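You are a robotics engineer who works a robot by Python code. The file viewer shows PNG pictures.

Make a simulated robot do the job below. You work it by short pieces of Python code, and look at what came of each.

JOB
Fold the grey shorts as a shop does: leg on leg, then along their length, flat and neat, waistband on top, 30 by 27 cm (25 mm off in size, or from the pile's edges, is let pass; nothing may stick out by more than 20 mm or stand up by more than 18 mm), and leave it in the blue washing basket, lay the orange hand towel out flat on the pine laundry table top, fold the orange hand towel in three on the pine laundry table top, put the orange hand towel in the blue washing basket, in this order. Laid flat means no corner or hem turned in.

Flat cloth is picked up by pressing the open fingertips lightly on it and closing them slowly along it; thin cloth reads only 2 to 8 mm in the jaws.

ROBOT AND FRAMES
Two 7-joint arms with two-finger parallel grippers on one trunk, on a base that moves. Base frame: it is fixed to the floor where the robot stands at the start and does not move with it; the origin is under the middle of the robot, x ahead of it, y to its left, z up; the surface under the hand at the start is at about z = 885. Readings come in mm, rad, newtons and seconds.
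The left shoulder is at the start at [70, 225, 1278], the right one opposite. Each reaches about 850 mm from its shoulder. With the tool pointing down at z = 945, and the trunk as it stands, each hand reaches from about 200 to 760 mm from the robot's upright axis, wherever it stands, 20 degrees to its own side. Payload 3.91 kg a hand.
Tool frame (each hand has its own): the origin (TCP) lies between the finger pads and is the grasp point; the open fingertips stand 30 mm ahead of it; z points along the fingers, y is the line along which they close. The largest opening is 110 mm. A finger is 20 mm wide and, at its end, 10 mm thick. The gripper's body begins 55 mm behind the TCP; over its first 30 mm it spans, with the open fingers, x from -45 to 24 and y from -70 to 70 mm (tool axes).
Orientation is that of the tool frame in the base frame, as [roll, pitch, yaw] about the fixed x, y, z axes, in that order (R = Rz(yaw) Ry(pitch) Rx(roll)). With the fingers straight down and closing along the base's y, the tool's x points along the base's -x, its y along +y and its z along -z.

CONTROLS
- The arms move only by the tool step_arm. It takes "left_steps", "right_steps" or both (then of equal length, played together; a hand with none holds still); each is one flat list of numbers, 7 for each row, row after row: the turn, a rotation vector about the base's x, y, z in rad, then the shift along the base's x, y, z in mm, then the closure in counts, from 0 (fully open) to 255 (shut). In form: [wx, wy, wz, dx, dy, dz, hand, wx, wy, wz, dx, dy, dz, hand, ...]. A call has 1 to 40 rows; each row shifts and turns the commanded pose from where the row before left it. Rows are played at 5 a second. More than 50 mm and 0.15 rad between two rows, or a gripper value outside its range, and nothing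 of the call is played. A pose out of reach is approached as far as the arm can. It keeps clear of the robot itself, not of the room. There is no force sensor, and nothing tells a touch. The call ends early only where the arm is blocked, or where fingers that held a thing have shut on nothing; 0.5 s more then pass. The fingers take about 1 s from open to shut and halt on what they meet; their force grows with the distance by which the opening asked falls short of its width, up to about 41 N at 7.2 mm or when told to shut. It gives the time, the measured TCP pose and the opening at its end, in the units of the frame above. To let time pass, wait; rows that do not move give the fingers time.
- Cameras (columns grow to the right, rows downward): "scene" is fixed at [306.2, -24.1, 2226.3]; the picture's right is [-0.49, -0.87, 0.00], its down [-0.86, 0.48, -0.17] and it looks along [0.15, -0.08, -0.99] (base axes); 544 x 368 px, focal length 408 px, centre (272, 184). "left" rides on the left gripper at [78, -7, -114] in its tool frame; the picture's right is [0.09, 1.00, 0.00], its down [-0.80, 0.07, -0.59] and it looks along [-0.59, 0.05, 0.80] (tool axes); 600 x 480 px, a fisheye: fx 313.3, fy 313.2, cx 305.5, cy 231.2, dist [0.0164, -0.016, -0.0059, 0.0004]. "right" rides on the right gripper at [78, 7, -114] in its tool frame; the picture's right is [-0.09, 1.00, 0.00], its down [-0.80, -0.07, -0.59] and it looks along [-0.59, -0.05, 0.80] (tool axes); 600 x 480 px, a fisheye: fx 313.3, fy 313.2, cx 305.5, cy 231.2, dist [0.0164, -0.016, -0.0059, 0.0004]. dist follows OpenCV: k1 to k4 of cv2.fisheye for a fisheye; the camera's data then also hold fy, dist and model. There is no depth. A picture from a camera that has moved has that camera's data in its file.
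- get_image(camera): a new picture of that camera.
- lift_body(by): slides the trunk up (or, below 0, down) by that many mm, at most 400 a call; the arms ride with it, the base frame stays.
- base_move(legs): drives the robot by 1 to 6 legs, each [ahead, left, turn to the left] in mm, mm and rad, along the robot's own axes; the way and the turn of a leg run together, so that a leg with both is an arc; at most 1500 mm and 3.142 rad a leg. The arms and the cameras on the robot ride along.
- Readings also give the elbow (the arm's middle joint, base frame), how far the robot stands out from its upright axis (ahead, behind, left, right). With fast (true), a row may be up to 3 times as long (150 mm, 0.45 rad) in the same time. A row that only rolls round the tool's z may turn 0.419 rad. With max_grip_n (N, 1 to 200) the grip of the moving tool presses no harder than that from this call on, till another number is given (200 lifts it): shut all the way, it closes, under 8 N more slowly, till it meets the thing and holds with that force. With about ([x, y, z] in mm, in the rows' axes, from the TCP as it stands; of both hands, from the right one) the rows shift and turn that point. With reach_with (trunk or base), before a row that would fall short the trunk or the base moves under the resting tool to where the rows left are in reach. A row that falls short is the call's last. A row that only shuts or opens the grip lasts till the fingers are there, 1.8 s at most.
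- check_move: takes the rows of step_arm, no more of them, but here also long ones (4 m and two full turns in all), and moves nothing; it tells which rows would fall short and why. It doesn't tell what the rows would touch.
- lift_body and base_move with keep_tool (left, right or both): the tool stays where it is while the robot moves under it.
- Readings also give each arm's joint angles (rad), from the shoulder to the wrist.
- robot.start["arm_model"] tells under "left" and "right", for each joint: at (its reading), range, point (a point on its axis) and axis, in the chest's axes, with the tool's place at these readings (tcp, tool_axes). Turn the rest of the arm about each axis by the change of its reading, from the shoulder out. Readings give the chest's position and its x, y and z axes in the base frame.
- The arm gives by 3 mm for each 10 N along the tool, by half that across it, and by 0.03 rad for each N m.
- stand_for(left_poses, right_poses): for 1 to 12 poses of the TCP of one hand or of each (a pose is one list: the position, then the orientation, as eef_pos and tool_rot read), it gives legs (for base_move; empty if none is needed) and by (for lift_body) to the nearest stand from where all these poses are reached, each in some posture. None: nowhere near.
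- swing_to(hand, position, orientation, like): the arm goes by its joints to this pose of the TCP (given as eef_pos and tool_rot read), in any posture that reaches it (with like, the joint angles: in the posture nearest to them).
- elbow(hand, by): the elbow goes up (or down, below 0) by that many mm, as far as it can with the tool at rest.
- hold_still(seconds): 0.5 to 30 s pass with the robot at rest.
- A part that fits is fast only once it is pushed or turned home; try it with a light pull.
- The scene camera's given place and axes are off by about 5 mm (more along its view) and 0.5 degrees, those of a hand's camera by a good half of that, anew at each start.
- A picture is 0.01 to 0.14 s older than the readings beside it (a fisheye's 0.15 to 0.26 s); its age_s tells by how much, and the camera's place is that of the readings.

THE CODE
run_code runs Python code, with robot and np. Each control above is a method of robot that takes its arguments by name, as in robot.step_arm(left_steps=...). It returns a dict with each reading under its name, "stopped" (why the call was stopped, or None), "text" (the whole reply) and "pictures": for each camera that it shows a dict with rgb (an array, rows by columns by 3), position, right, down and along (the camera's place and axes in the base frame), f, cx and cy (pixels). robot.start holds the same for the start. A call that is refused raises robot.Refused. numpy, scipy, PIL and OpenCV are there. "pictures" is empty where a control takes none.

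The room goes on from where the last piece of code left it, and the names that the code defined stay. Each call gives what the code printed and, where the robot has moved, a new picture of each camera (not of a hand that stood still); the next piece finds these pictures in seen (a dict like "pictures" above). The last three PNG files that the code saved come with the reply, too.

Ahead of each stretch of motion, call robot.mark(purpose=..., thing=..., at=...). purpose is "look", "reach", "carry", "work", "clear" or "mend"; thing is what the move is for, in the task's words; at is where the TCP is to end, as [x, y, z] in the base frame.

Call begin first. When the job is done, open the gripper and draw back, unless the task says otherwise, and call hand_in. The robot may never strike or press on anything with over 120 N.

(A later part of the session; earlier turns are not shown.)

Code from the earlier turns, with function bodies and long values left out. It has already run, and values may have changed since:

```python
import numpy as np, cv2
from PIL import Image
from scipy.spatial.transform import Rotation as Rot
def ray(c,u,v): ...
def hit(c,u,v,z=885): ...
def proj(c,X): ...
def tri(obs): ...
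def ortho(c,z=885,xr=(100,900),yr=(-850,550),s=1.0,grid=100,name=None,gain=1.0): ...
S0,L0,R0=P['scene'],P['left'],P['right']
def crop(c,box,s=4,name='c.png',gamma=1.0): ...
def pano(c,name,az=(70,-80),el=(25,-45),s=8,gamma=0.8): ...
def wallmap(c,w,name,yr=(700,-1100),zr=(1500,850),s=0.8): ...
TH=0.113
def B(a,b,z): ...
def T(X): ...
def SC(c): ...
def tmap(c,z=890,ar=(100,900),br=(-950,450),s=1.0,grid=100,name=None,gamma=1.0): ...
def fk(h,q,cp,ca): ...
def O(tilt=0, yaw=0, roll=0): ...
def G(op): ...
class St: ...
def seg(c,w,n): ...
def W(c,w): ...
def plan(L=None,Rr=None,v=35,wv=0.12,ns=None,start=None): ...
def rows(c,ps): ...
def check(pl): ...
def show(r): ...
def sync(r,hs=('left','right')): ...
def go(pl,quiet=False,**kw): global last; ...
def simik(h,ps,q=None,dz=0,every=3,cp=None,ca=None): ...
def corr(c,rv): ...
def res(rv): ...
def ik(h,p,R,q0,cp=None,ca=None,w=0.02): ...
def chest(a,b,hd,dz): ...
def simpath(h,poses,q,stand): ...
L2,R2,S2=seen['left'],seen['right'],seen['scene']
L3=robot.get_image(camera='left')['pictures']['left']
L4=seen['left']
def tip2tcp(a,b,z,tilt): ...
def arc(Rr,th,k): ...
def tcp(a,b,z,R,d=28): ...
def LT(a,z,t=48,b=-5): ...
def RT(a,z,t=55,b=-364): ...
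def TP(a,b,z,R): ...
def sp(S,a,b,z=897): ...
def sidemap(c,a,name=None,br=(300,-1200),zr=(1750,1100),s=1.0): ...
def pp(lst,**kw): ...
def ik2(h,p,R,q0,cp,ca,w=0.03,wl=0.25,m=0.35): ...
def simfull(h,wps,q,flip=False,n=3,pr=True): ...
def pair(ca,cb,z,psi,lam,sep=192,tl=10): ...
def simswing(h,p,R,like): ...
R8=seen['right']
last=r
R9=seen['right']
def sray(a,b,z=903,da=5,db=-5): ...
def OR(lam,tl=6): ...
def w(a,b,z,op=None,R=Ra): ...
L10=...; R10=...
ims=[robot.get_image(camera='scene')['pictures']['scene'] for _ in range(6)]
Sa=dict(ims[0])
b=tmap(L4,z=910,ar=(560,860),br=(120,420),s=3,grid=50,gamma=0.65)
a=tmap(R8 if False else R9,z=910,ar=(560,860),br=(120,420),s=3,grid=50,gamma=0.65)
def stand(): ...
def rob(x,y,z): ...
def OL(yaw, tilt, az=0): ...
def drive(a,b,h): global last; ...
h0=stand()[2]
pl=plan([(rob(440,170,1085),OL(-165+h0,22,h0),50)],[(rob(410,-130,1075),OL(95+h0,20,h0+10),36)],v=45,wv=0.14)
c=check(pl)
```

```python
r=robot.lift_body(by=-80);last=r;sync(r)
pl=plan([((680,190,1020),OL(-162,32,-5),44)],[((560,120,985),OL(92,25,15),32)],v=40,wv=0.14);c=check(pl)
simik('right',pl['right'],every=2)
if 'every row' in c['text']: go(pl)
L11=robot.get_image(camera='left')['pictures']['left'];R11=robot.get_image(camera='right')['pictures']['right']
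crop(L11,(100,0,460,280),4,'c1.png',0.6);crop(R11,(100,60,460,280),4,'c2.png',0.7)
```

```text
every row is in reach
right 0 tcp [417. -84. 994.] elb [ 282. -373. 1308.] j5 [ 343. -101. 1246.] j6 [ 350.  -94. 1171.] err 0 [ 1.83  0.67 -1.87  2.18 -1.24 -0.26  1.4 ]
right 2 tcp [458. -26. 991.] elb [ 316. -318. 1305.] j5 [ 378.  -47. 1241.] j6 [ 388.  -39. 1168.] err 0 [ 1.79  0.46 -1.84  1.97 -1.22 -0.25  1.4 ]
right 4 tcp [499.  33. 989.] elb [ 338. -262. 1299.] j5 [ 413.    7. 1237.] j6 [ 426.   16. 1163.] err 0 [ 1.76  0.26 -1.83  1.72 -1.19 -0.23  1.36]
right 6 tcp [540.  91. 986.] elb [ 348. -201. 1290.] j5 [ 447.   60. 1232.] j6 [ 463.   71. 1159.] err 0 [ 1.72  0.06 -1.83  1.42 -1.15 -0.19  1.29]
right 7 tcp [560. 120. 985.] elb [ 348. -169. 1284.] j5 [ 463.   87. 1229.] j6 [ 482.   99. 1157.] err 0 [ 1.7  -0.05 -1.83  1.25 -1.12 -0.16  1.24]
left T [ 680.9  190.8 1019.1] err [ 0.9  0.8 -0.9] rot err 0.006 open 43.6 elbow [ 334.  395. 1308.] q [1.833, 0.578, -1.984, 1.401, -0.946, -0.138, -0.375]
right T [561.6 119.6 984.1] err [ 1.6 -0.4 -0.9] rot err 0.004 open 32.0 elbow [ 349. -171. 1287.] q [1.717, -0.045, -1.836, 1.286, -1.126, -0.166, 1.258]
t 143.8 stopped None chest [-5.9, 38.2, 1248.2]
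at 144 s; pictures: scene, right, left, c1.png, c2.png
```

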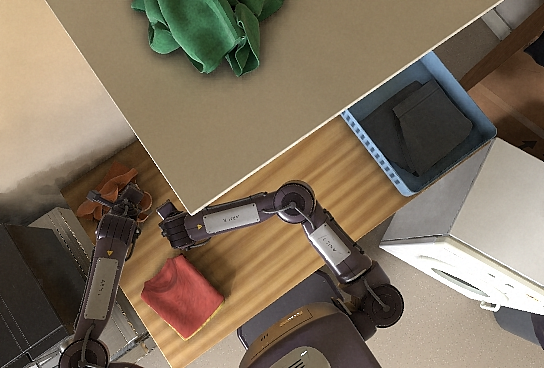

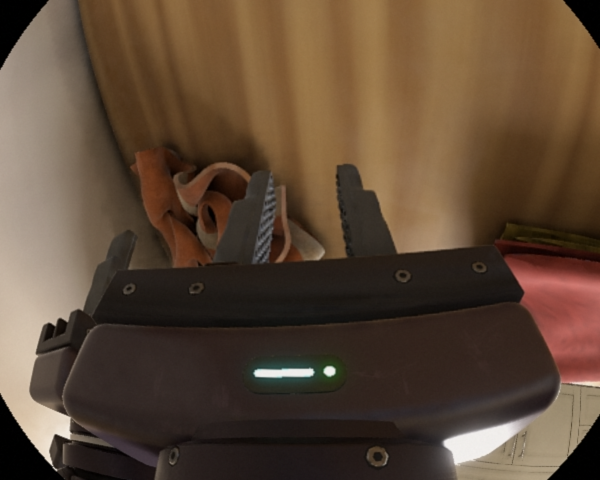

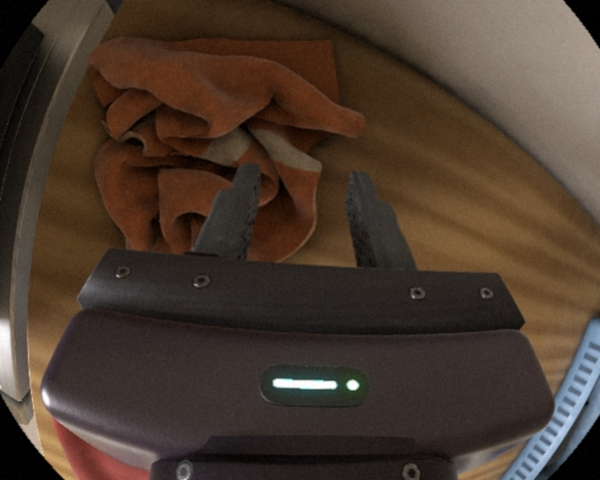

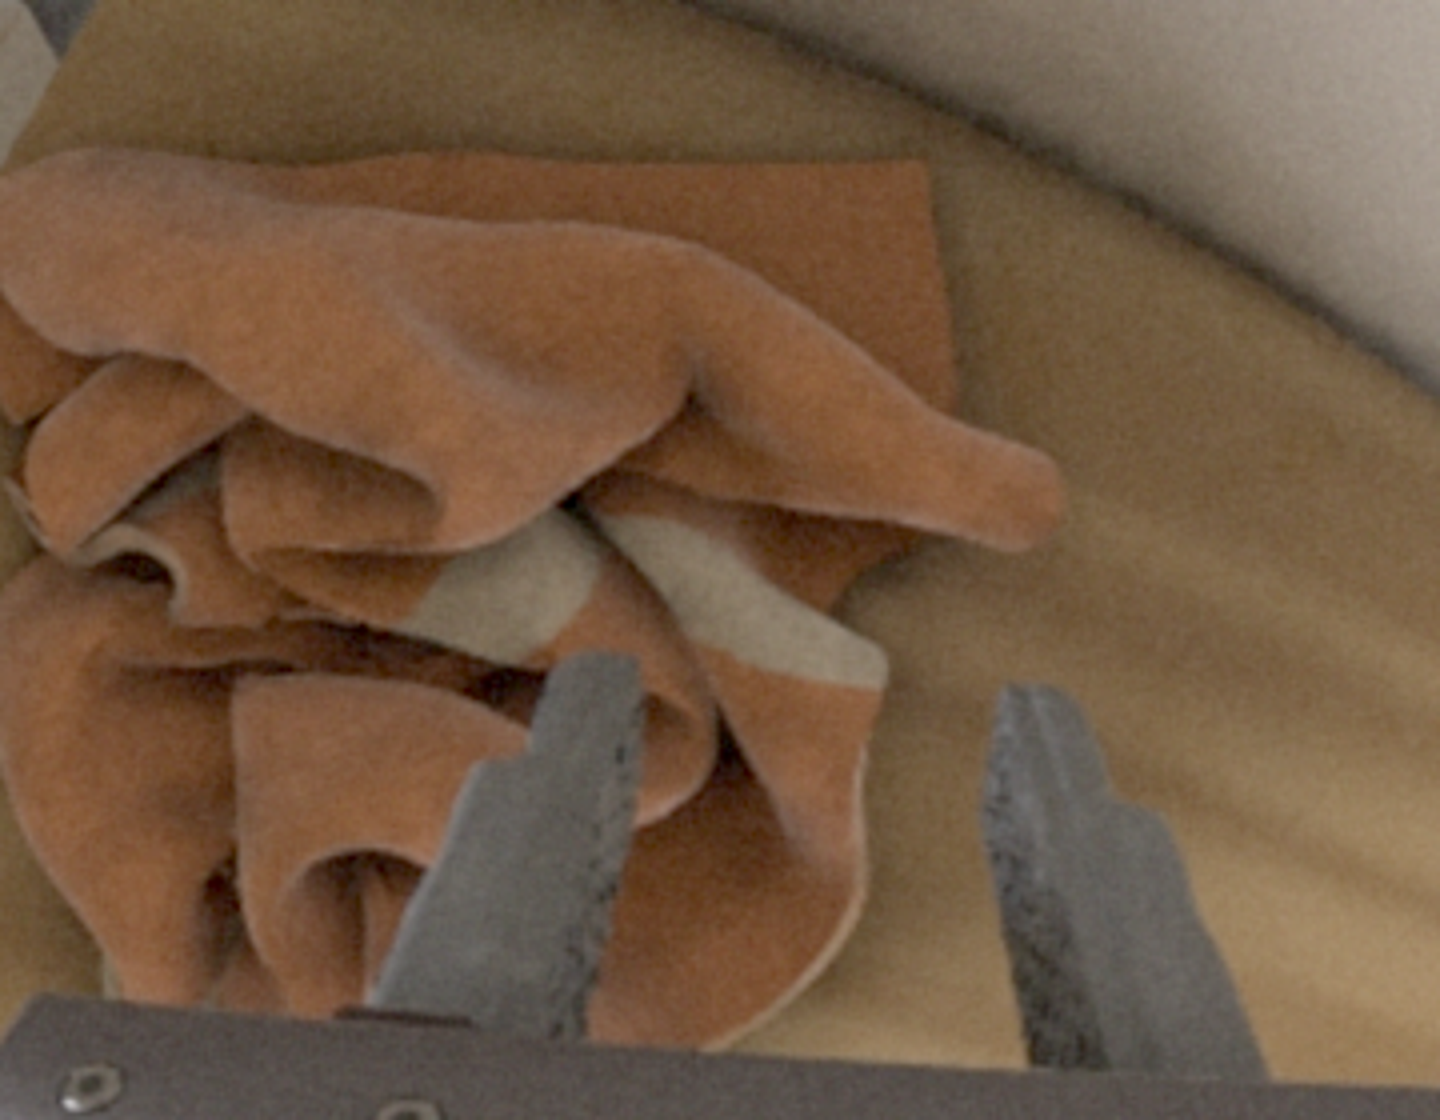

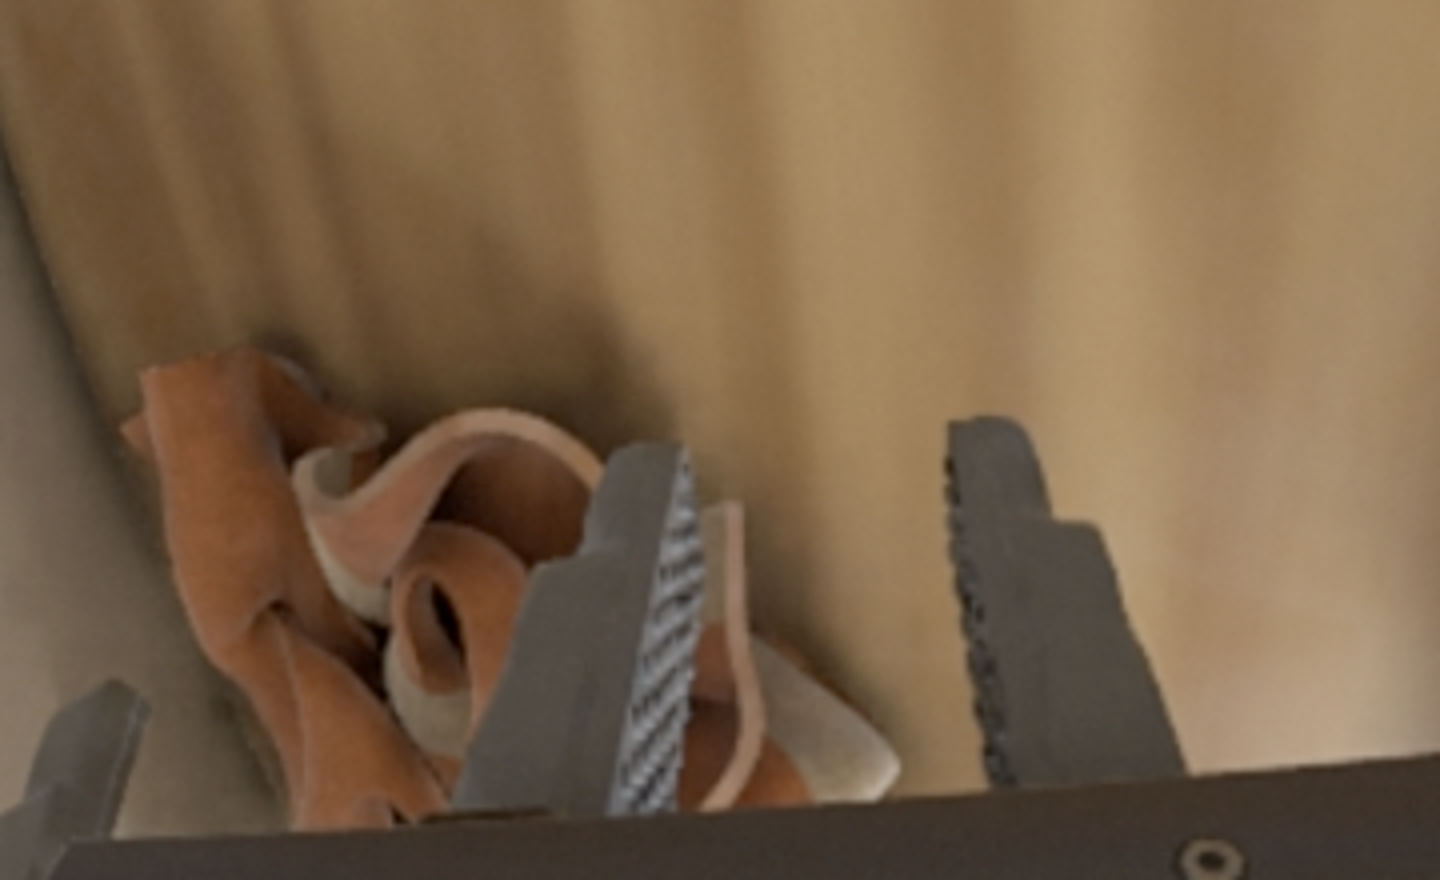

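```python
def mp(c,a,b,z=910):
    cc=SC(c) if c.get('model')!='fisheye' else c
    return (cc,*[float(x) for x in proj(cc,B(a,b,z))])
for nm,o in [('A tip',[(R11,283.8,185.8),(L3,577.5,123),mp(L0,612,171),mp(L4,594,155)]),
 ('A band end',[(R11,285,216),mp(L0,613,190),mp(L2,613,191)]),
 ('loop top',[mp(L0,648,226),mp(L4,706,285),mp(Sa,632,232)]),
 ('2nd loop near',[mp(L0,634,176),mp(L4,633,168),mp(L2,636,175)]),
 ('B',[(L11,331.3,40),(R11,130.5,167),mp(Sa,826,187)]),
 ('fold tip',[(L11,364,124),(R11,146,150),mp(Sa,760,146)]),
 ('ridge',[(L11,272,62),mp(Sa,783,232)])]:
    X,e=tri(o);print(nm,T(X).round(),e)
for uv in [(331.3,40),(339,100),(250,41),(335,70)]: print(T(hit(L11,*uv,890)).round())
for uv in [(283.8,185.8),(285,216),(290,241),(278,260)]: print([T(hit(R11,*uv,z)).round()[:2].tolist() for z in (895,910,925,940)])
a=tmap(L11,z=890,ar=(680,870),br=(120,320),s=4,grid=25,gamma=0.6);Image.fromarray(a).save('m.png')
print(T(R11['position']).round(),T(L11['position']).round())
```

```text
A tip [621. 174. 892.] [4.1, 1.5, 1.2, 1.8]
A band end [614. 190. 911.] [3.0, 1.5, 1.7]
loop top [625. 218. 949.] [2.9, 3.1, 6.0]
2nd loop near [639. 175. 905.] [2.5, 2.9, 0.7]
B [838. 188. 895.] [4.8, 3.7, 6.1]
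fold tip [764. 144. 915.] [7.0, 1.8, 5.6]
ridge [777. 228. 935.] [3.3, 3.3]
[846. 187. 890.]
[791. 161. 890.]
[813. 255. 890.]
[818. 174. 890.]
[[624.0, 173.0], [615.0, 161.0], [606.0, 150.0], [597.0, 138.0]]
[[628.0, 206.0], [618.0, 192.0], [609.0, 177.0], [599.0, 163.0]]
[[626.0, 237.0], [617.0, 220.0], [608.0, 203.0], [598.0, 186.0]]
[[645.0, 271.0], [634.0, 251.0], [623.0, 231.0], [612.0, 212.0]]
[ 513.   30. 1077.] [ 683.  228. 1152.]
at 144 s; pictures: m.png
```

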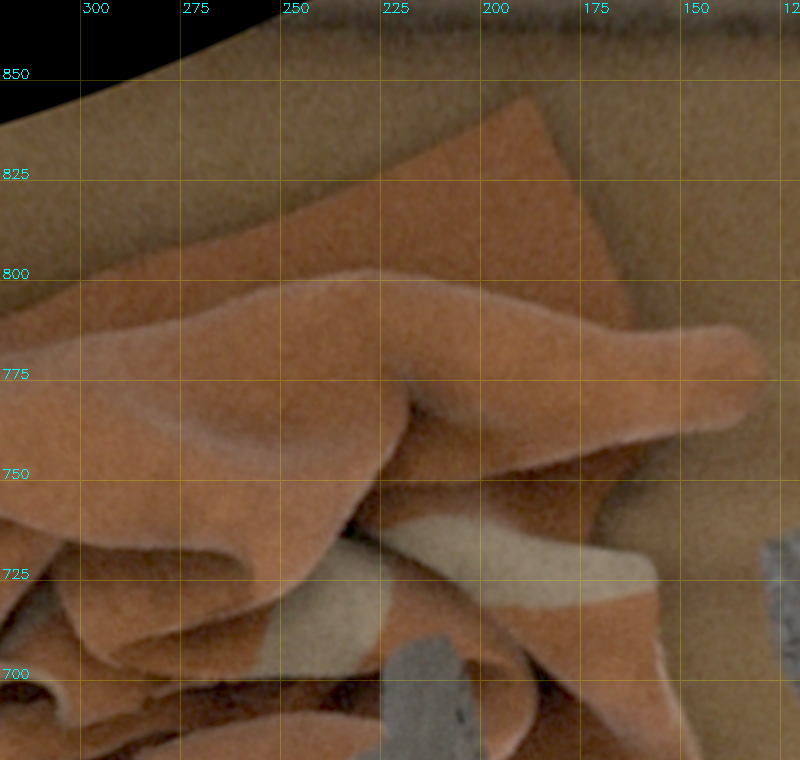

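```python
for t in (25,30,35):
    R=OL(-155,t,0)
    pl=plan([(TP(800,183,960,R),R,36),(TP(817,183,890,R),R,36)],None,v=40);print(t);check(pl)
R=OL(92,12,20)
pl=plan(None,[(TP(612,188,950,R),R,28),(TP(616,190,890,R),R,28)],v=40);check(pl)
```

```text
25
left hand would fall short: row 5 (row 5: the arm is stretched; short by 25.0 mm and 0.0 rad; the last pose is in reach with the trunk moved by -100.0 mm; with reach_with the robot looks for a place from which the rows are in reach)
30
every row is in reach
35
every row is in reach
right hand would fall short: row 2, 3 (row 2: the arm would meet the other arm; short by 12.0 mm and 0.035 rad; no clear posture reaches the last pose from here; it does with the base 100.0 mm ahead and 0.0 to the left; it does with the tool turned by [0.209, -0.157, 0.017] rad about the base axes; with reach_with the robot looks for a place from which the rows are in reach)
at 144 s; pictures: scene
```

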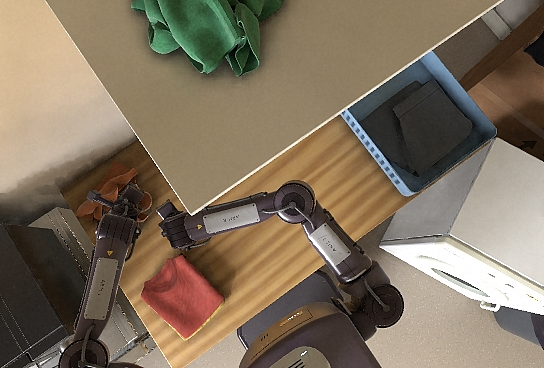

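```python
RA_=OL(17,32,17)
pl=plan([((760,225,1030),OL(-158,32,-8),40),(None,None,None)],[(TP(585,178,940,RA_),RA_,34),(TP(594,181,903,RA_),RA_,34)],v=[35,15],wv=0.145);print(len(pl['left']));c=check(pl)
if 'every row' in c['text']:
    robot.mark(purpose='reach',thing='orange hand towel',at=list(B(610,188,920)))
    go(pl)
R12=robot.get_image(camera='right')['pictures']['right']
crop(R12,(160,40,480,280),4,'c2.png',0.65)
```

```text
13
every row is in reach
left T [ 761.4  225.9 1028.8] err [ 1.4  0.9 -1.2] rot err 0.004 open 40.8 elbow [ 354.  353. 1294.] q [1.761, 0.428, -1.984, 0.927, -0.894, 0.086, -0.538]
right T [579.6 175.4 928.3] err [ 0.8 -1.  -0.1] rot err 0.004 open 32.0 elbow [ 344. -137. 1201.] q [1.412, -0.159, -1.66, 1.044, -1.03, -0.513, 2.299]
t 147.6 stopped None chest [-5.6, 38.6, 1248.5]
at 148 s; pictures: scene, right, left, c2.png
```

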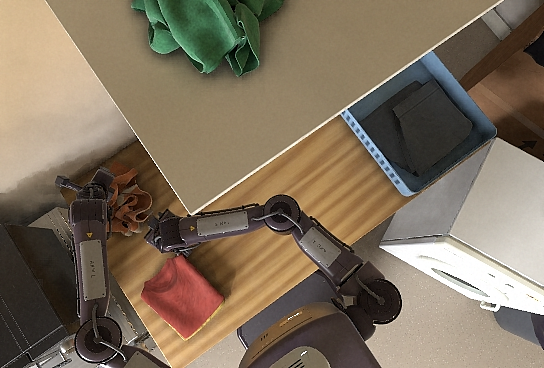

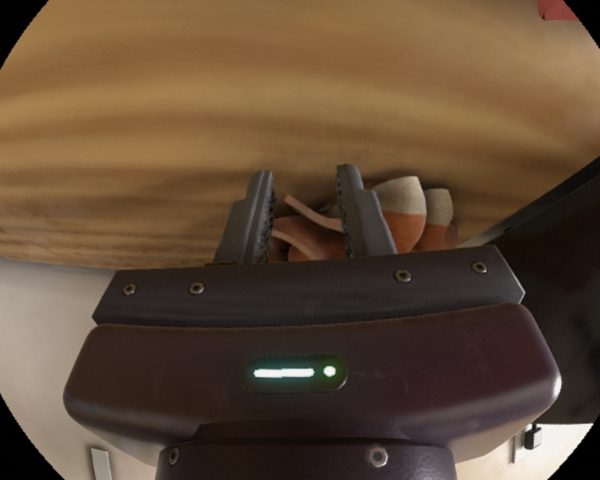

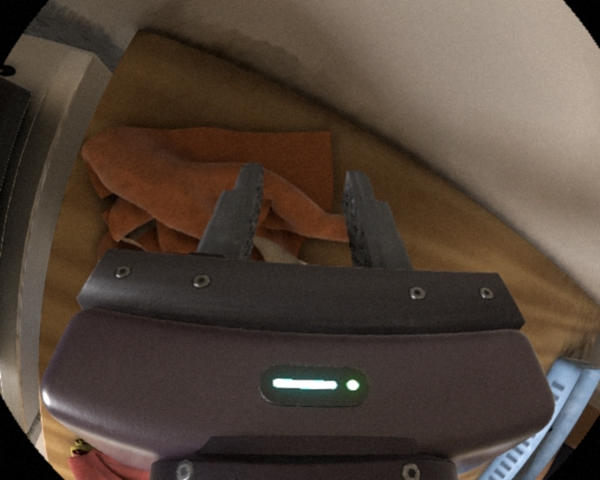

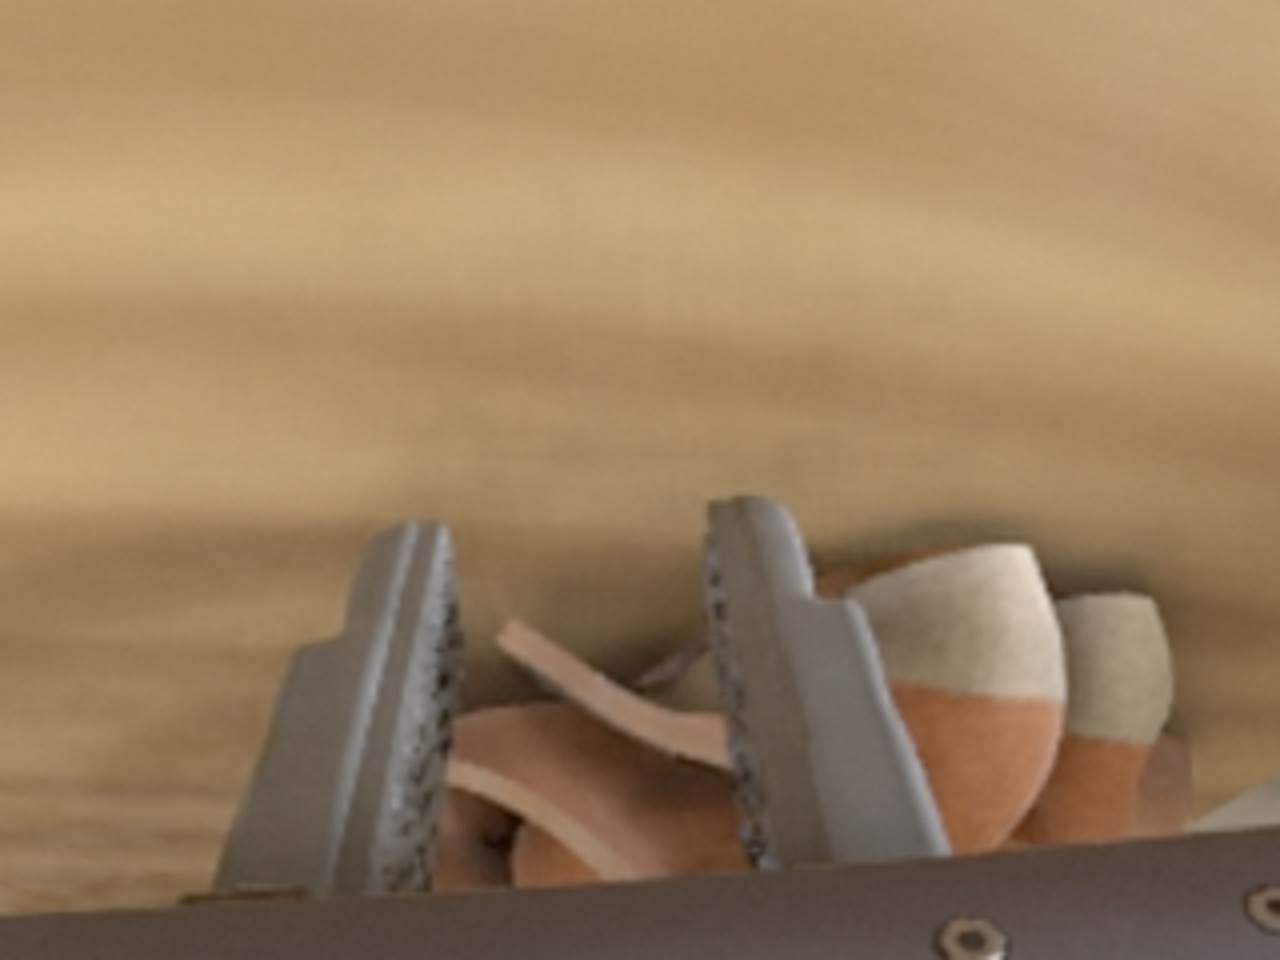

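```python
X,e=tri([(R11,283.8,185.8),(R12,286.3,197.5)]);print('tip',T(X).round(),e)
for uv in [(305,209),(330,224),(341,225)]:
    best=min([(sum(tri([(R12,*uv),(R11,u,v)])[1]),u,v) for u,v in zip(np.interp(np.linspace(0,3,61),range(4),[283.8,285,290,278]),np.interp(np.linspace(0,3,61),range(4),[185.8,216,241,260]))])
    print(uv,T(tri([(R12,*uv),(R11,*best[1:])])[0]).round(),np.round(best,1))
print('2nd loop edge',[T(hit(R12,280,235,z)).round().tolist() for z in (905,915,925)])
print('2nd loop base',[T(hit(R12,290,216,z)).round().tolist() for z in (886,895)])
print('hem under',[T(hit(R12,322,210,z)).round().tolist() for z in (888,895)])
```

```text
tip [627. 176. 891.] [0.1, 0.1]
(305, 209) [623. 187. 901.] [  0.2 284.5 203.9]
(330, 224) [616. 200. 913.] [  0. 287. 226.]
(341, 225) [616. 206. 913.] [  0.2 288.2 232.2]
2nd loop edge [[657.0, 177.0, 905.0], [631.0, 173.0, 915.0], [606.0, 169.0, 925.0]]
2nd loop base [[665.0, 186.0, 886.0], [646.0, 182.0, 895.0]]
hem under [[648.0, 206.0, 888.0], [634.0, 201.0, 895.0]]
at 148 s; pictures: none, as the robot has not moved
```

```python
RA_=OL(95,38,9)
zt=T(RA_.apply([0,0,1]));print(zt)
Et=np.array([617,198,912.])
def along(s): return TP(*(Et+zt*s),RA_)
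pl=plan(None,[(TP(580,188,942,OL(40,34,14)),OL(40,34,14),30),(along(-32),RA_,28),(along(-8),RA_,28)],v=[25,25,12],wv=0.145);print(len(pl['right']));c=check(pl)
if 'every row' in c['text']: go(pl)
R13=robot.get_image(camera='right')['pictures']['right']
crop(R13,(160,40,480,280),4,'c2.png',0.65)
```

```text
[ 0.60808166  0.09631067 -0.78801075]
12
every row is in reach
left T [ 761.5  225.6 1028.7] err [ 1.5  0.6 -1.3] rot err 0.004 open 40.8 elbow [ 354.  353. 1294.] q [1.761, 0.428, -1.983, 0.929, -0.894, 0.084, -0.536]
right T [594.8 194.  941.5] err [ 0.9 -0.4 -0.4] rot err 0.002 open 28.8 elbow [ 335.  -90. 1245.] q [1.585, -0.325, -1.948, 0.963, -0.963, -0.377, 1.164]
t 150.5 stopped None chest [-5.4, 38.9, 1248.1]
at 151 s; pictures: scene, right, c2.png
```

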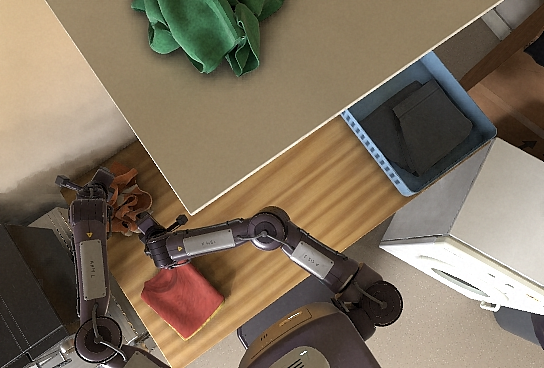

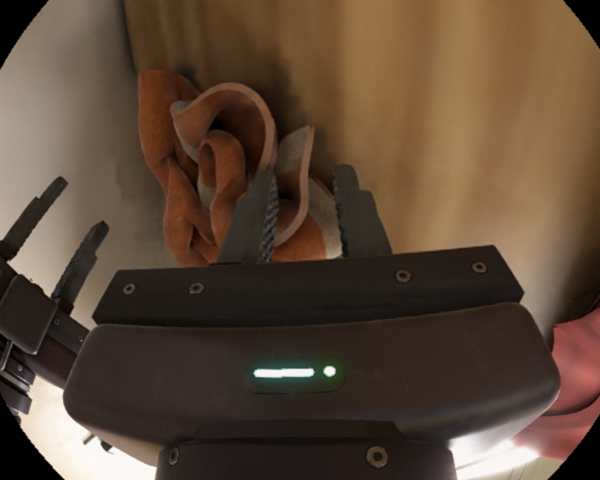

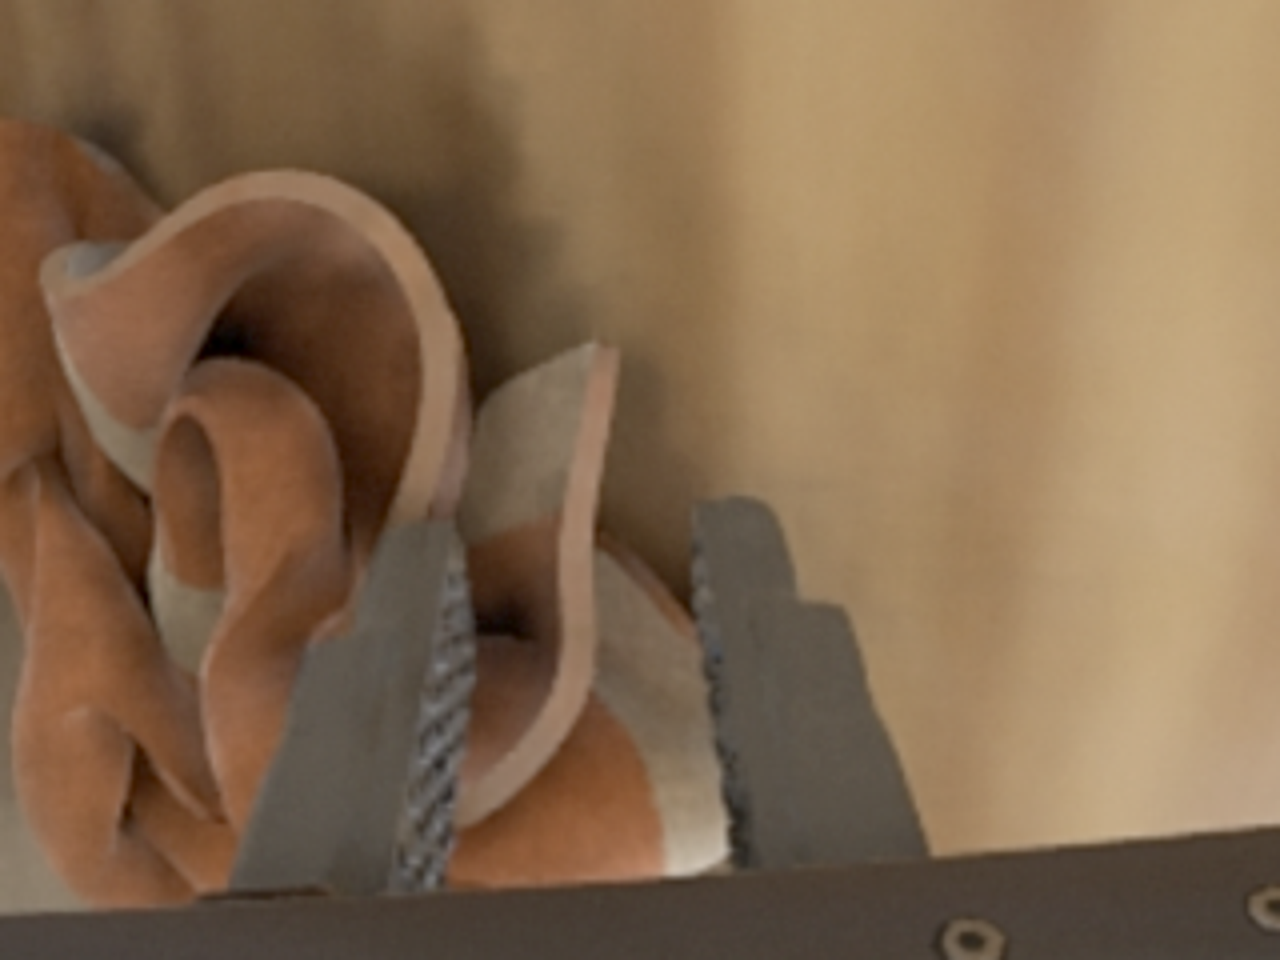

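```python
pl=plan(None,[(along(2),None,22),(along(16),None,20),(along(21),None,0),(None,None,0)],v=8,ns=[0,0,3,1]);c=check(pl)
if 'every row' in c['text']: go(pl)
robot.mark(purpose='work',thing='orange hand towel',at=list(B(520,0,1040)))
pl=plan(None,[(TP(605,185,945,RA_),None,None),(TP(570,110,1000,OL(92,32,5)),OL(92,32,5),None)],v=20);c=check(pl)
if 'every row' in c['text']: go(pl)
L13=robot.get_image(camera='left')['pictures']['left']
crop(L13,(60,60,460,280),4,'c1.png',0.6)
```

```text
every row is in reach
left T [ 761.5  225.7 1028.6] err [ 1.5  0.7 -1.4] rot err 0.004 open 40.8 elbow [ 354.  353. 1294.] q [1.759, 0.426, -1.984, 0.927, -0.894, 0.084, -0.536]
right T [612.7 196.8 918.7] err [ 1.2 -0.4 -0.4] rot err 0.003 open 2.8 elbow [ 330.  -81. 1218.] q [1.484, -0.36, -1.923, 0.805, -0.902, -0.4, 1.021]
t 152.2 stopped None chest [-5.5, 38.9, 1248.8]
every row is in reach
left T [ 761.3  225.6 1028.8] err [ 1.3  0.6 -1.2] rot err 0.004 open 40.8 elbow [ 354.  353. 1294.] q [1.759, 0.428, -1.984, 0.927, -0.892, 0.086, -0.538]
right T [ 554.3  107.4 1025.7] err [ 0.2 -1.2  0.3] rot err 0.004 open 2.8 elbow [ 350. -184. 1290.] q [1.717, -0.003, -1.709, 1.405, -1.29, -0.374, 1.302]
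t 154.3 stopped None chest [-5.8, 38.0, 1248.7]
at 155 s; pictures: scene, right, c1.png
```

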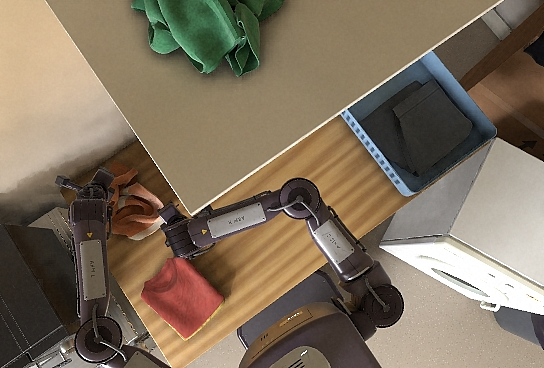

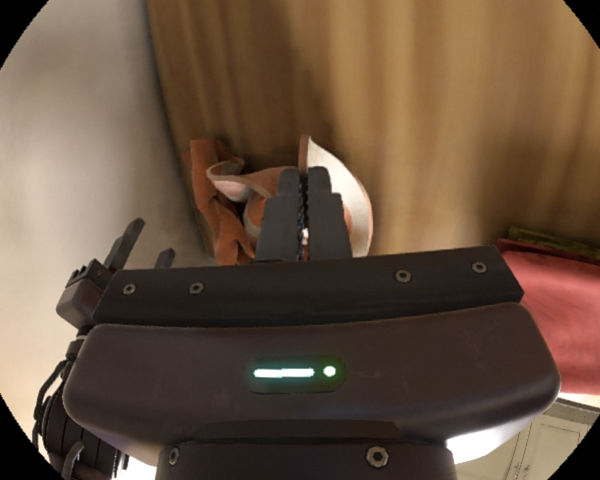

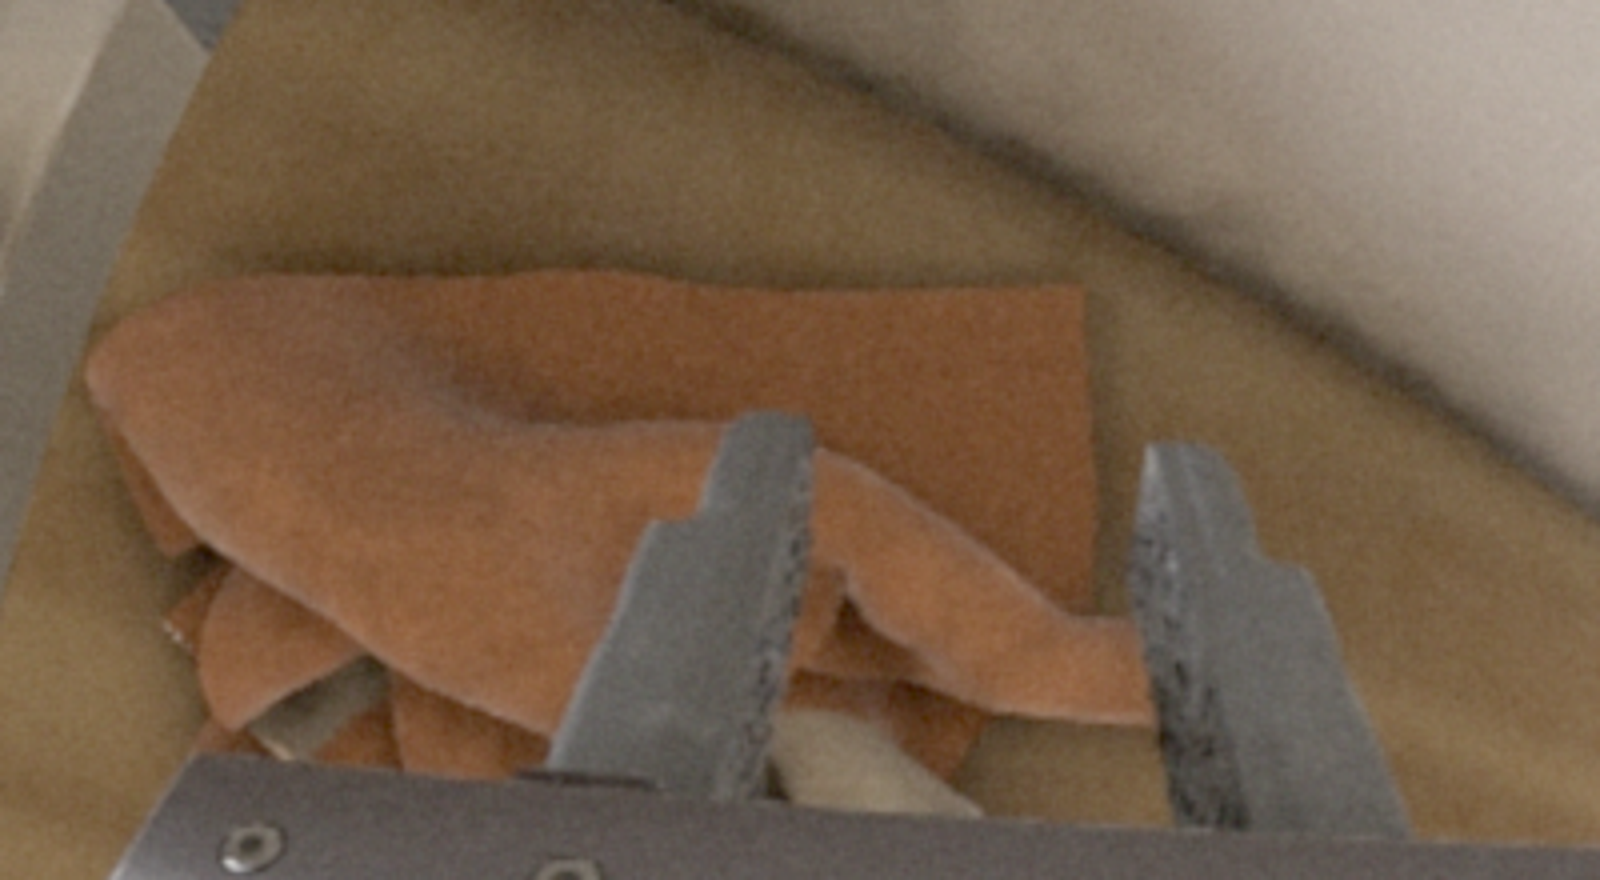

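```python
pl=plan(None,[(TP(510,-50,1035,OL(90,32,0)),OL(90,32,0),None)],v=25);c=check(pl)
if 'every row' in c['text']: go(pl)
L13=robot.get_image(camera='left')['pictures']['left'];S13=robot.get_image(camera='scene')['pictures']['scene']
crop(L13,(60,60,460,280),4,'c1.png',0.6)
tmap(S13,z=895,ar=(400,880),br=(-150,420),s=2,grid=50,gamma=0.65,name='m.png')
```

```text
every row is in reach
left T [ 761.5  225.4 1029.1] err [ 1.5  0.4 -0.9] rot err 0.004 open 40.8 elbow [ 354.  353. 1293.] q [1.759, 0.426, -1.984, 0.923, -0.894, 0.087, -0.539]
right T [ 494.7  -51.7 1060.1] err [ 0.6 -1.7 -0.3] rot err 0.006 open 2.8 elbow [ 297. -322. 1362.] q [2.021, 0.473, -1.897, 2.018, -1.246, -0.25, 1.482]
t 156.6 stopped None chest [-6.1, 37.3, 1248.1]
at 157 s; pictures: scene, right, c1.png, m.png
```

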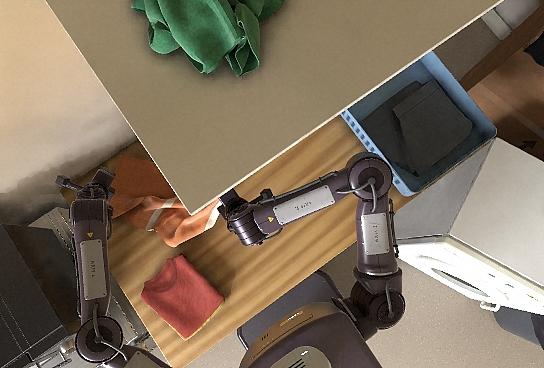

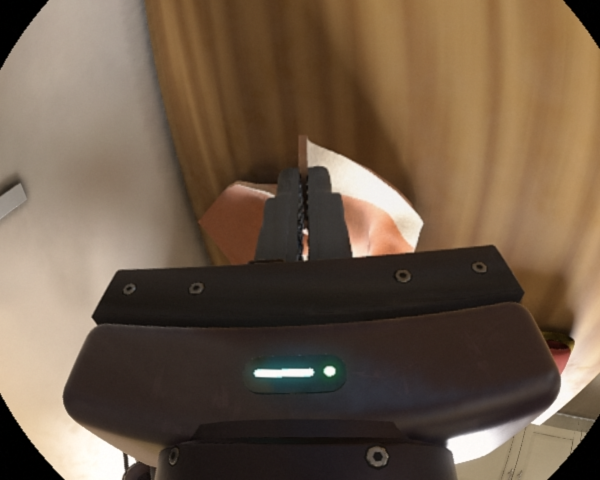

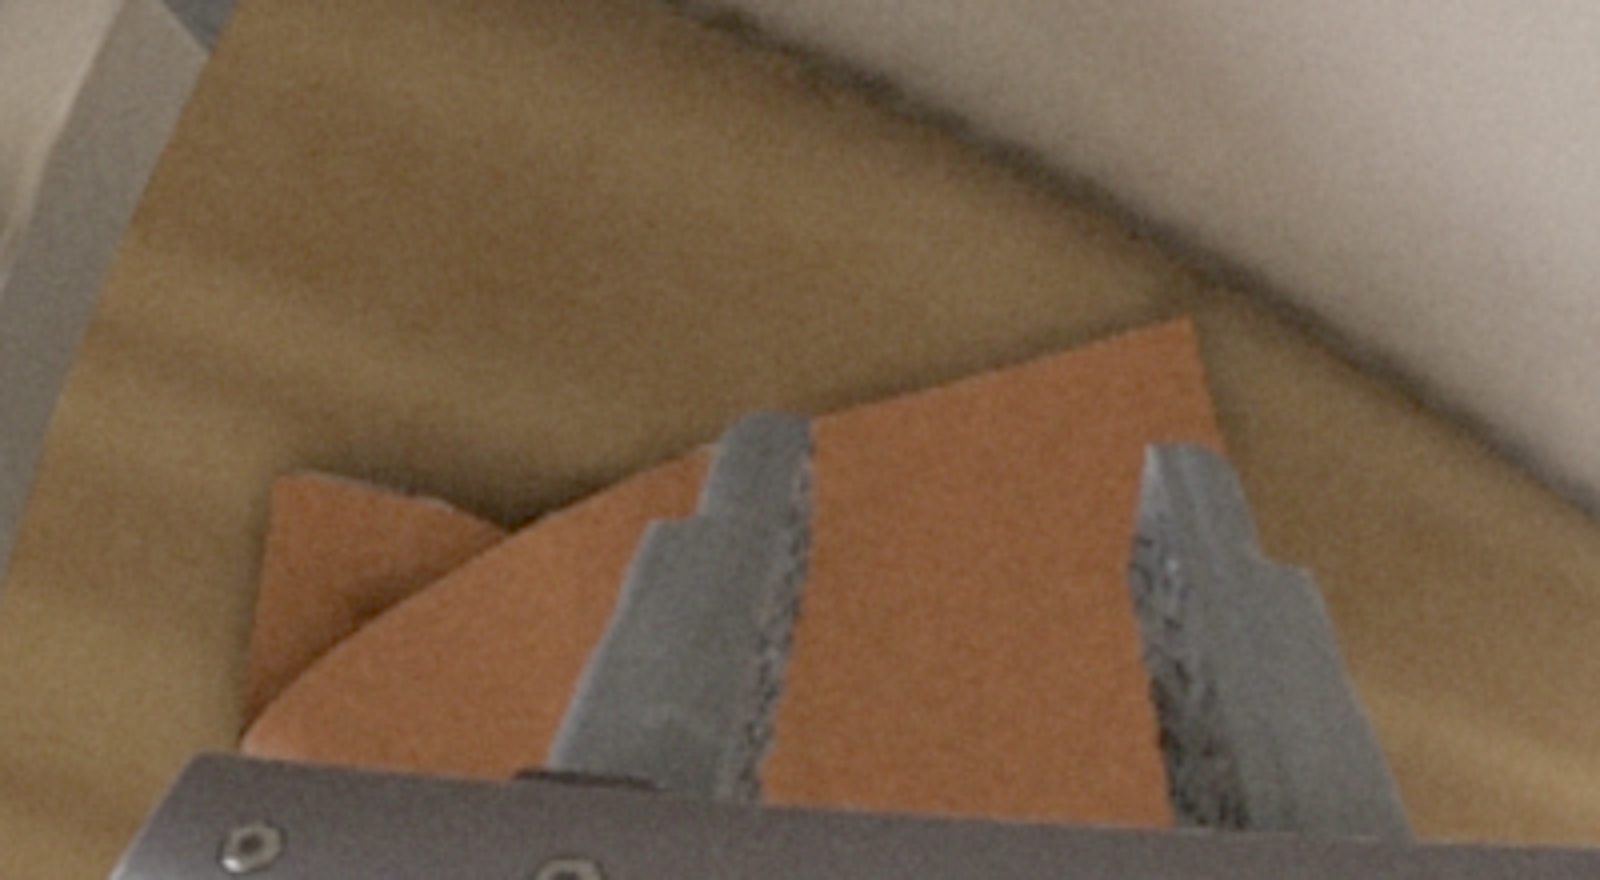

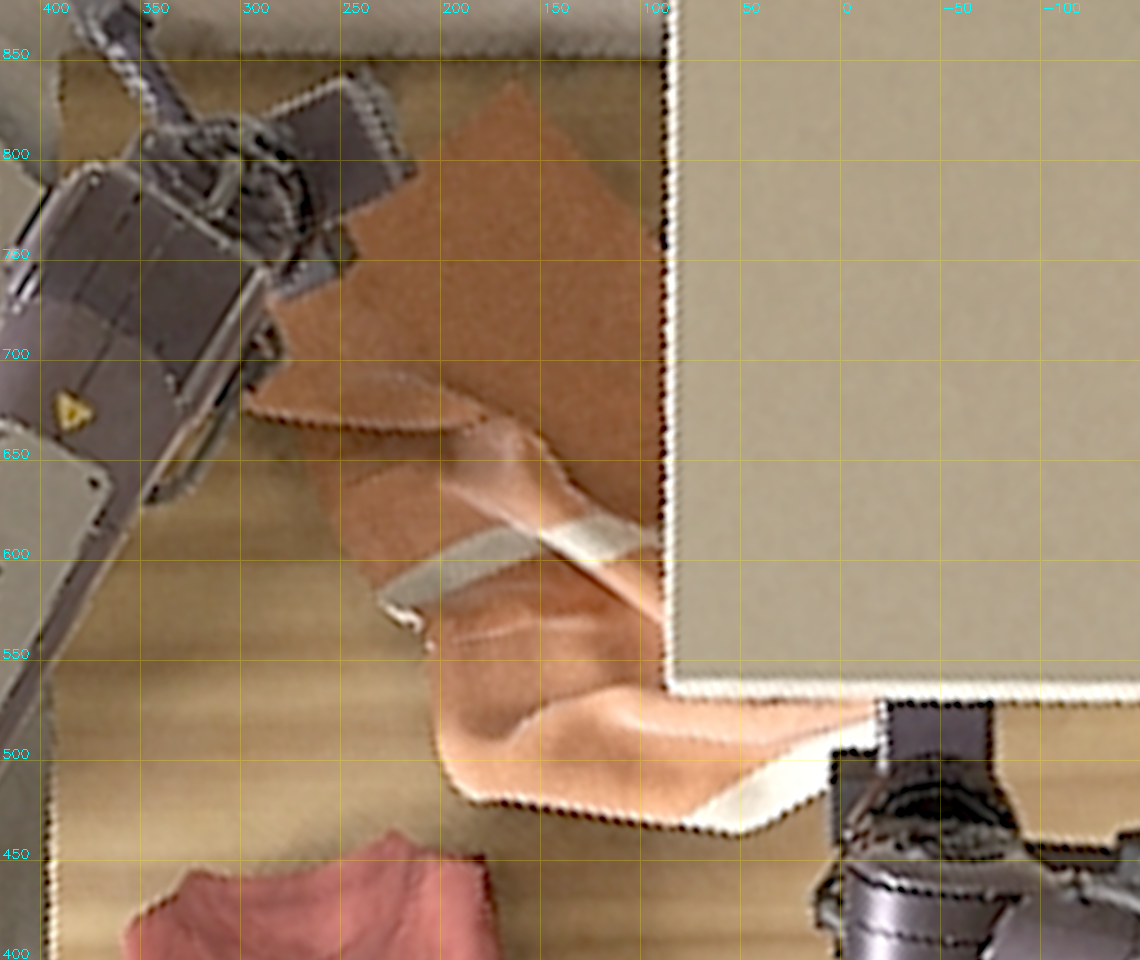

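```python
drive(-8,-120,-1)
Rl=OL(-139,20,41)
pl=plan([(TP(700,60,975,Rl),Rl,44)],[(TP(400,-225,1030,OL(90,32,0)),OL(90,32,0),None)],v=22);c=check(pl)
simik('left',pl['left'],every=2)
if 'every row' in c['text']: go(pl)
L13=robot.get_image(camera='left')['pictures']['left'];S13=robot.get_image(camera='scene')['pictures']['scene']
tmap(L13,z=890,ar=(600,860),br=(-100,260),s=3,grid=25,gamma=0.65,name='m.png')
```

```text
left T [ 755.2   90.  1028.9] err [0. 0. 0.] rot err 0.0 open 40.8 elbow [ 345.  208. 1293.] q [1.759, 0.426, -1.984, 0.923, -0.894, 0.087, -0.538]
right T [ 495.8 -192.7 1060.4] err [0. 0. 0.] rot err 0.0 open 2.8 elbow [ 304. -468. 1362.] q [2.019, 0.475, -1.895, 2.018, -1.244, -0.25, 1.478]
t 159.0 stopped None chest [10.3, -116.2, 1248.1]
stand [  -6.7 -117.3   -1.3]
every row is in reach
left 0 tcp [ 745.   84. 1025.] elb [ 352.  192. 1292.] j5 [ 612.   81. 1254.] j6 [ 652.   86. 1191.] err 0 [ 1.75  0.37 -1.99  0.88 -0.96  0.08 -0.49]
left 2 tcp [ 724.   72. 1016.] elb [ 358.  166. 1292.] j5 [ 614.   44. 1256.] j6 [ 647.   54. 1189.] err 0 [ 1.75  0.28 -2.    0.84 -1.11  0.06 -0.37]
left 4 tcp [ 703.   59. 1007.] elb [ 364.  133. 1288.] j5 [ 617.    6. 1253.] j6 [ 644.   25. 1185.] err 0 [ 1.73  0.17 -2.02  0.74 -1.25  0.08 -0.27]
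left 5 tcp [ 692.   53. 1003.] elb [ 365.  113. 1284.] j5 [ 619.  -13. 1249.] j6 [ 643.   11. 1182.] err 0 [ 1.72  0.1  -2.04  0.67 -1.31  0.11 -0.23]
t: 161.7
left_eef_pos: [691.2, 163.4, 989.6]
left_tool_rot: [3.073, -0.368, 0.789]
left_opening: 43.6
left_joint angles: [1.719, 0.251, -2.004, 0.824, -1.197, 0.035, -0.276]
left_elbow: [338.0, 200.0, 1284.0]
right_eef_pos: [432.8, -166.1, 1056.4]
right_tool_rot: [-2.585, -0.002, -1.443]
right_opening: 2.8
right_joint angles: [2.168, 0.522, -1.962, 2.354, -1.262, -0.241, 1.759]
right_elbow: [333.0, -445.0, 1394.0]
left joints allow a turn about the tool's z of: [2.967, -3.665]
right joints allow a turn about the tool's z of: [1.222, -4.887]
trunk travel left (down, up): [-743.0, 197.0]
robot x, y, heading: [1.9, -119.7, 0.097]
stands out: [750.0, 260.0, 360.0, 430.0]
chest position: [10.0, -114.2, 1248.3]
chest axes: [[0.9954, 0.0952, -0.0053], [-0.0952, 0.9955, -0.001], [0.0052, 0.0015, 1.0]]
stopped in row 6 (left hand): the arm was blocked; the commanded pose is now the measured one
left T [705.2  84.4 989.6] err [ 13.   31.1 -13.6] rot err 0.092 open 43.6 elbow [ 358.  161. 1284.] q [1.719, 0.251, -2.004, 0.824, -1.197, 0.035, -0.276]
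right T [ 411.3 -213.8 1056.4] err [27.2 11.2  1. ] rot err 0.015 open 2.8 elbow [ 281. -480. 1394.] q [2.168, 0.522, -1.962, 2.354, -1.262, -0.241, 1.759]
t 161.7 stopped stopped in row 6 (left hand): the arm was blocked; the commanded pose is now the measured one chest [10.0, -114.2, 1248.3]
Traceback (most recent call last):
  File "code77", line 6, in <module>
    if 'every row' in c['text']: go(pl)
                                 ~~^^^^
  File "code6", line 55, in go
    print(r['text']); show(r); raise RuntimeError('stopped: '+str(r['stopped']))
                               ^^^^^^^^^^^^^^^^^^^^^^^^^^^^^^^^^^^^^^^^^^^^^^^^^
RuntimeError: stopped: stopped in row 6 (left hand): the arm was blocked; the commanded pose is now the measured one
at 162 s; pictures: scene, right, left
```

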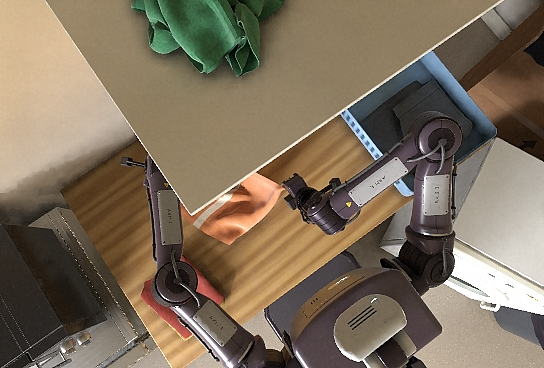

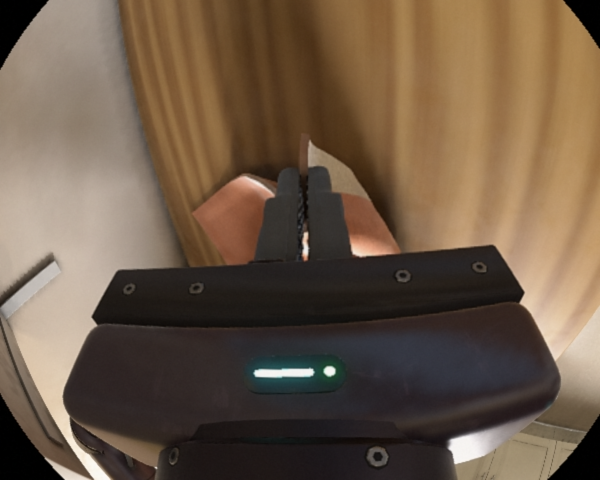

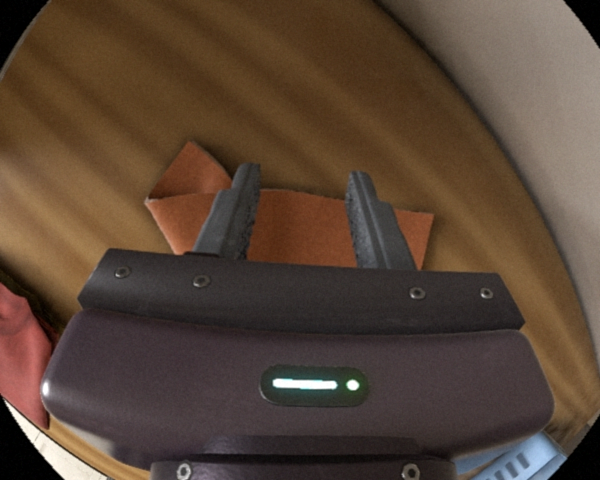

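```python
sync(last)
BOX=[((535,-1300,1272),(870,12,1293)),((390,-1300,1645),(870,12,1670))]
def dbox(p,b): return np.linalg.norm(np.maximum(0,np.maximum(np.array(b[0])-p,p-np.array(b[1]))))
def clr(h,q,cp=None,ca=None):
    p,R,P_,A=fk(h,q,last['chest position'] if cp is None else cp,last['chest axes'] if ca is None else ca)
    S=[(P_[3]+(P_[4]-P_[3])*f,62 if f==0 else 48) for f in np.linspace(0,1,7)]+[(P_[4],55),(P_[5],50),(P_[6],45)]
    S+=[(p+R@[x,y,z],6) for x in(-45,24) for y in(-70,70) for z in(-55,-85,-120)]+[(p+R@[85,0,-120],25),(p+R@[0,0,30],20)]
    return min(dbox(T(c),b)-r for c,r in S for b in BOX)
def safe(pl,m=12):
    ok=True
    for h,ps in pl.items():
        q=np.array(last[h+'_joint angles']);w=[]
        for x in ps:
            q,e=ik2(h,x['p'],x['R'],q,last['chest position'],last['chest axes']);w.append(clr(h,q))
        print(h,'shelf clearance min',round(min(w)),'at row',int(np.argmin(w))+1,'of',len(w),'end',round(w[-1]))
        ok&=min(w)>m
    return ok
def run(pl,m=12,**kw):
    n=len(next(iter(pl.values())));c=check({h:ps[:40] for h,ps in pl.items()});s=safe(pl,m)
    if 'every row' in c['text'] and s: return go(pl,**kw)
    print('NOT PLAYED')
print(clr('left',np.array(last['left_joint angles'])),T(fk('left',last['left_joint angles'],last['chest position'],last['chest axes'])[2][4]))
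L13=seen['left'];S13=seen['scene']
for uv in [(434,213),(424,262),(398,211),(300,192),(192,142),(146,201)]: print(uv,T(hit(L13,*uv,890)).round())
tmap(S13,z=895,ar=(300,880),br=(-300,420),s=2,grid=50,gamma=0.65,name='m.png')
```

```text
-12.863918643208422 [ 612.80509893   36.9221083  1238.02445188]
(434, 213) [769. -19. 890.]
(424, 262) [733. -45. 890.]
(398, 211) [748.   8. 890.]
(300, 192) [706.  78. 890.]
(192, 142) [682. 165. 890.]
(146, 201) [622. 166. 890.]
at 162 s; pictures: m.png
```

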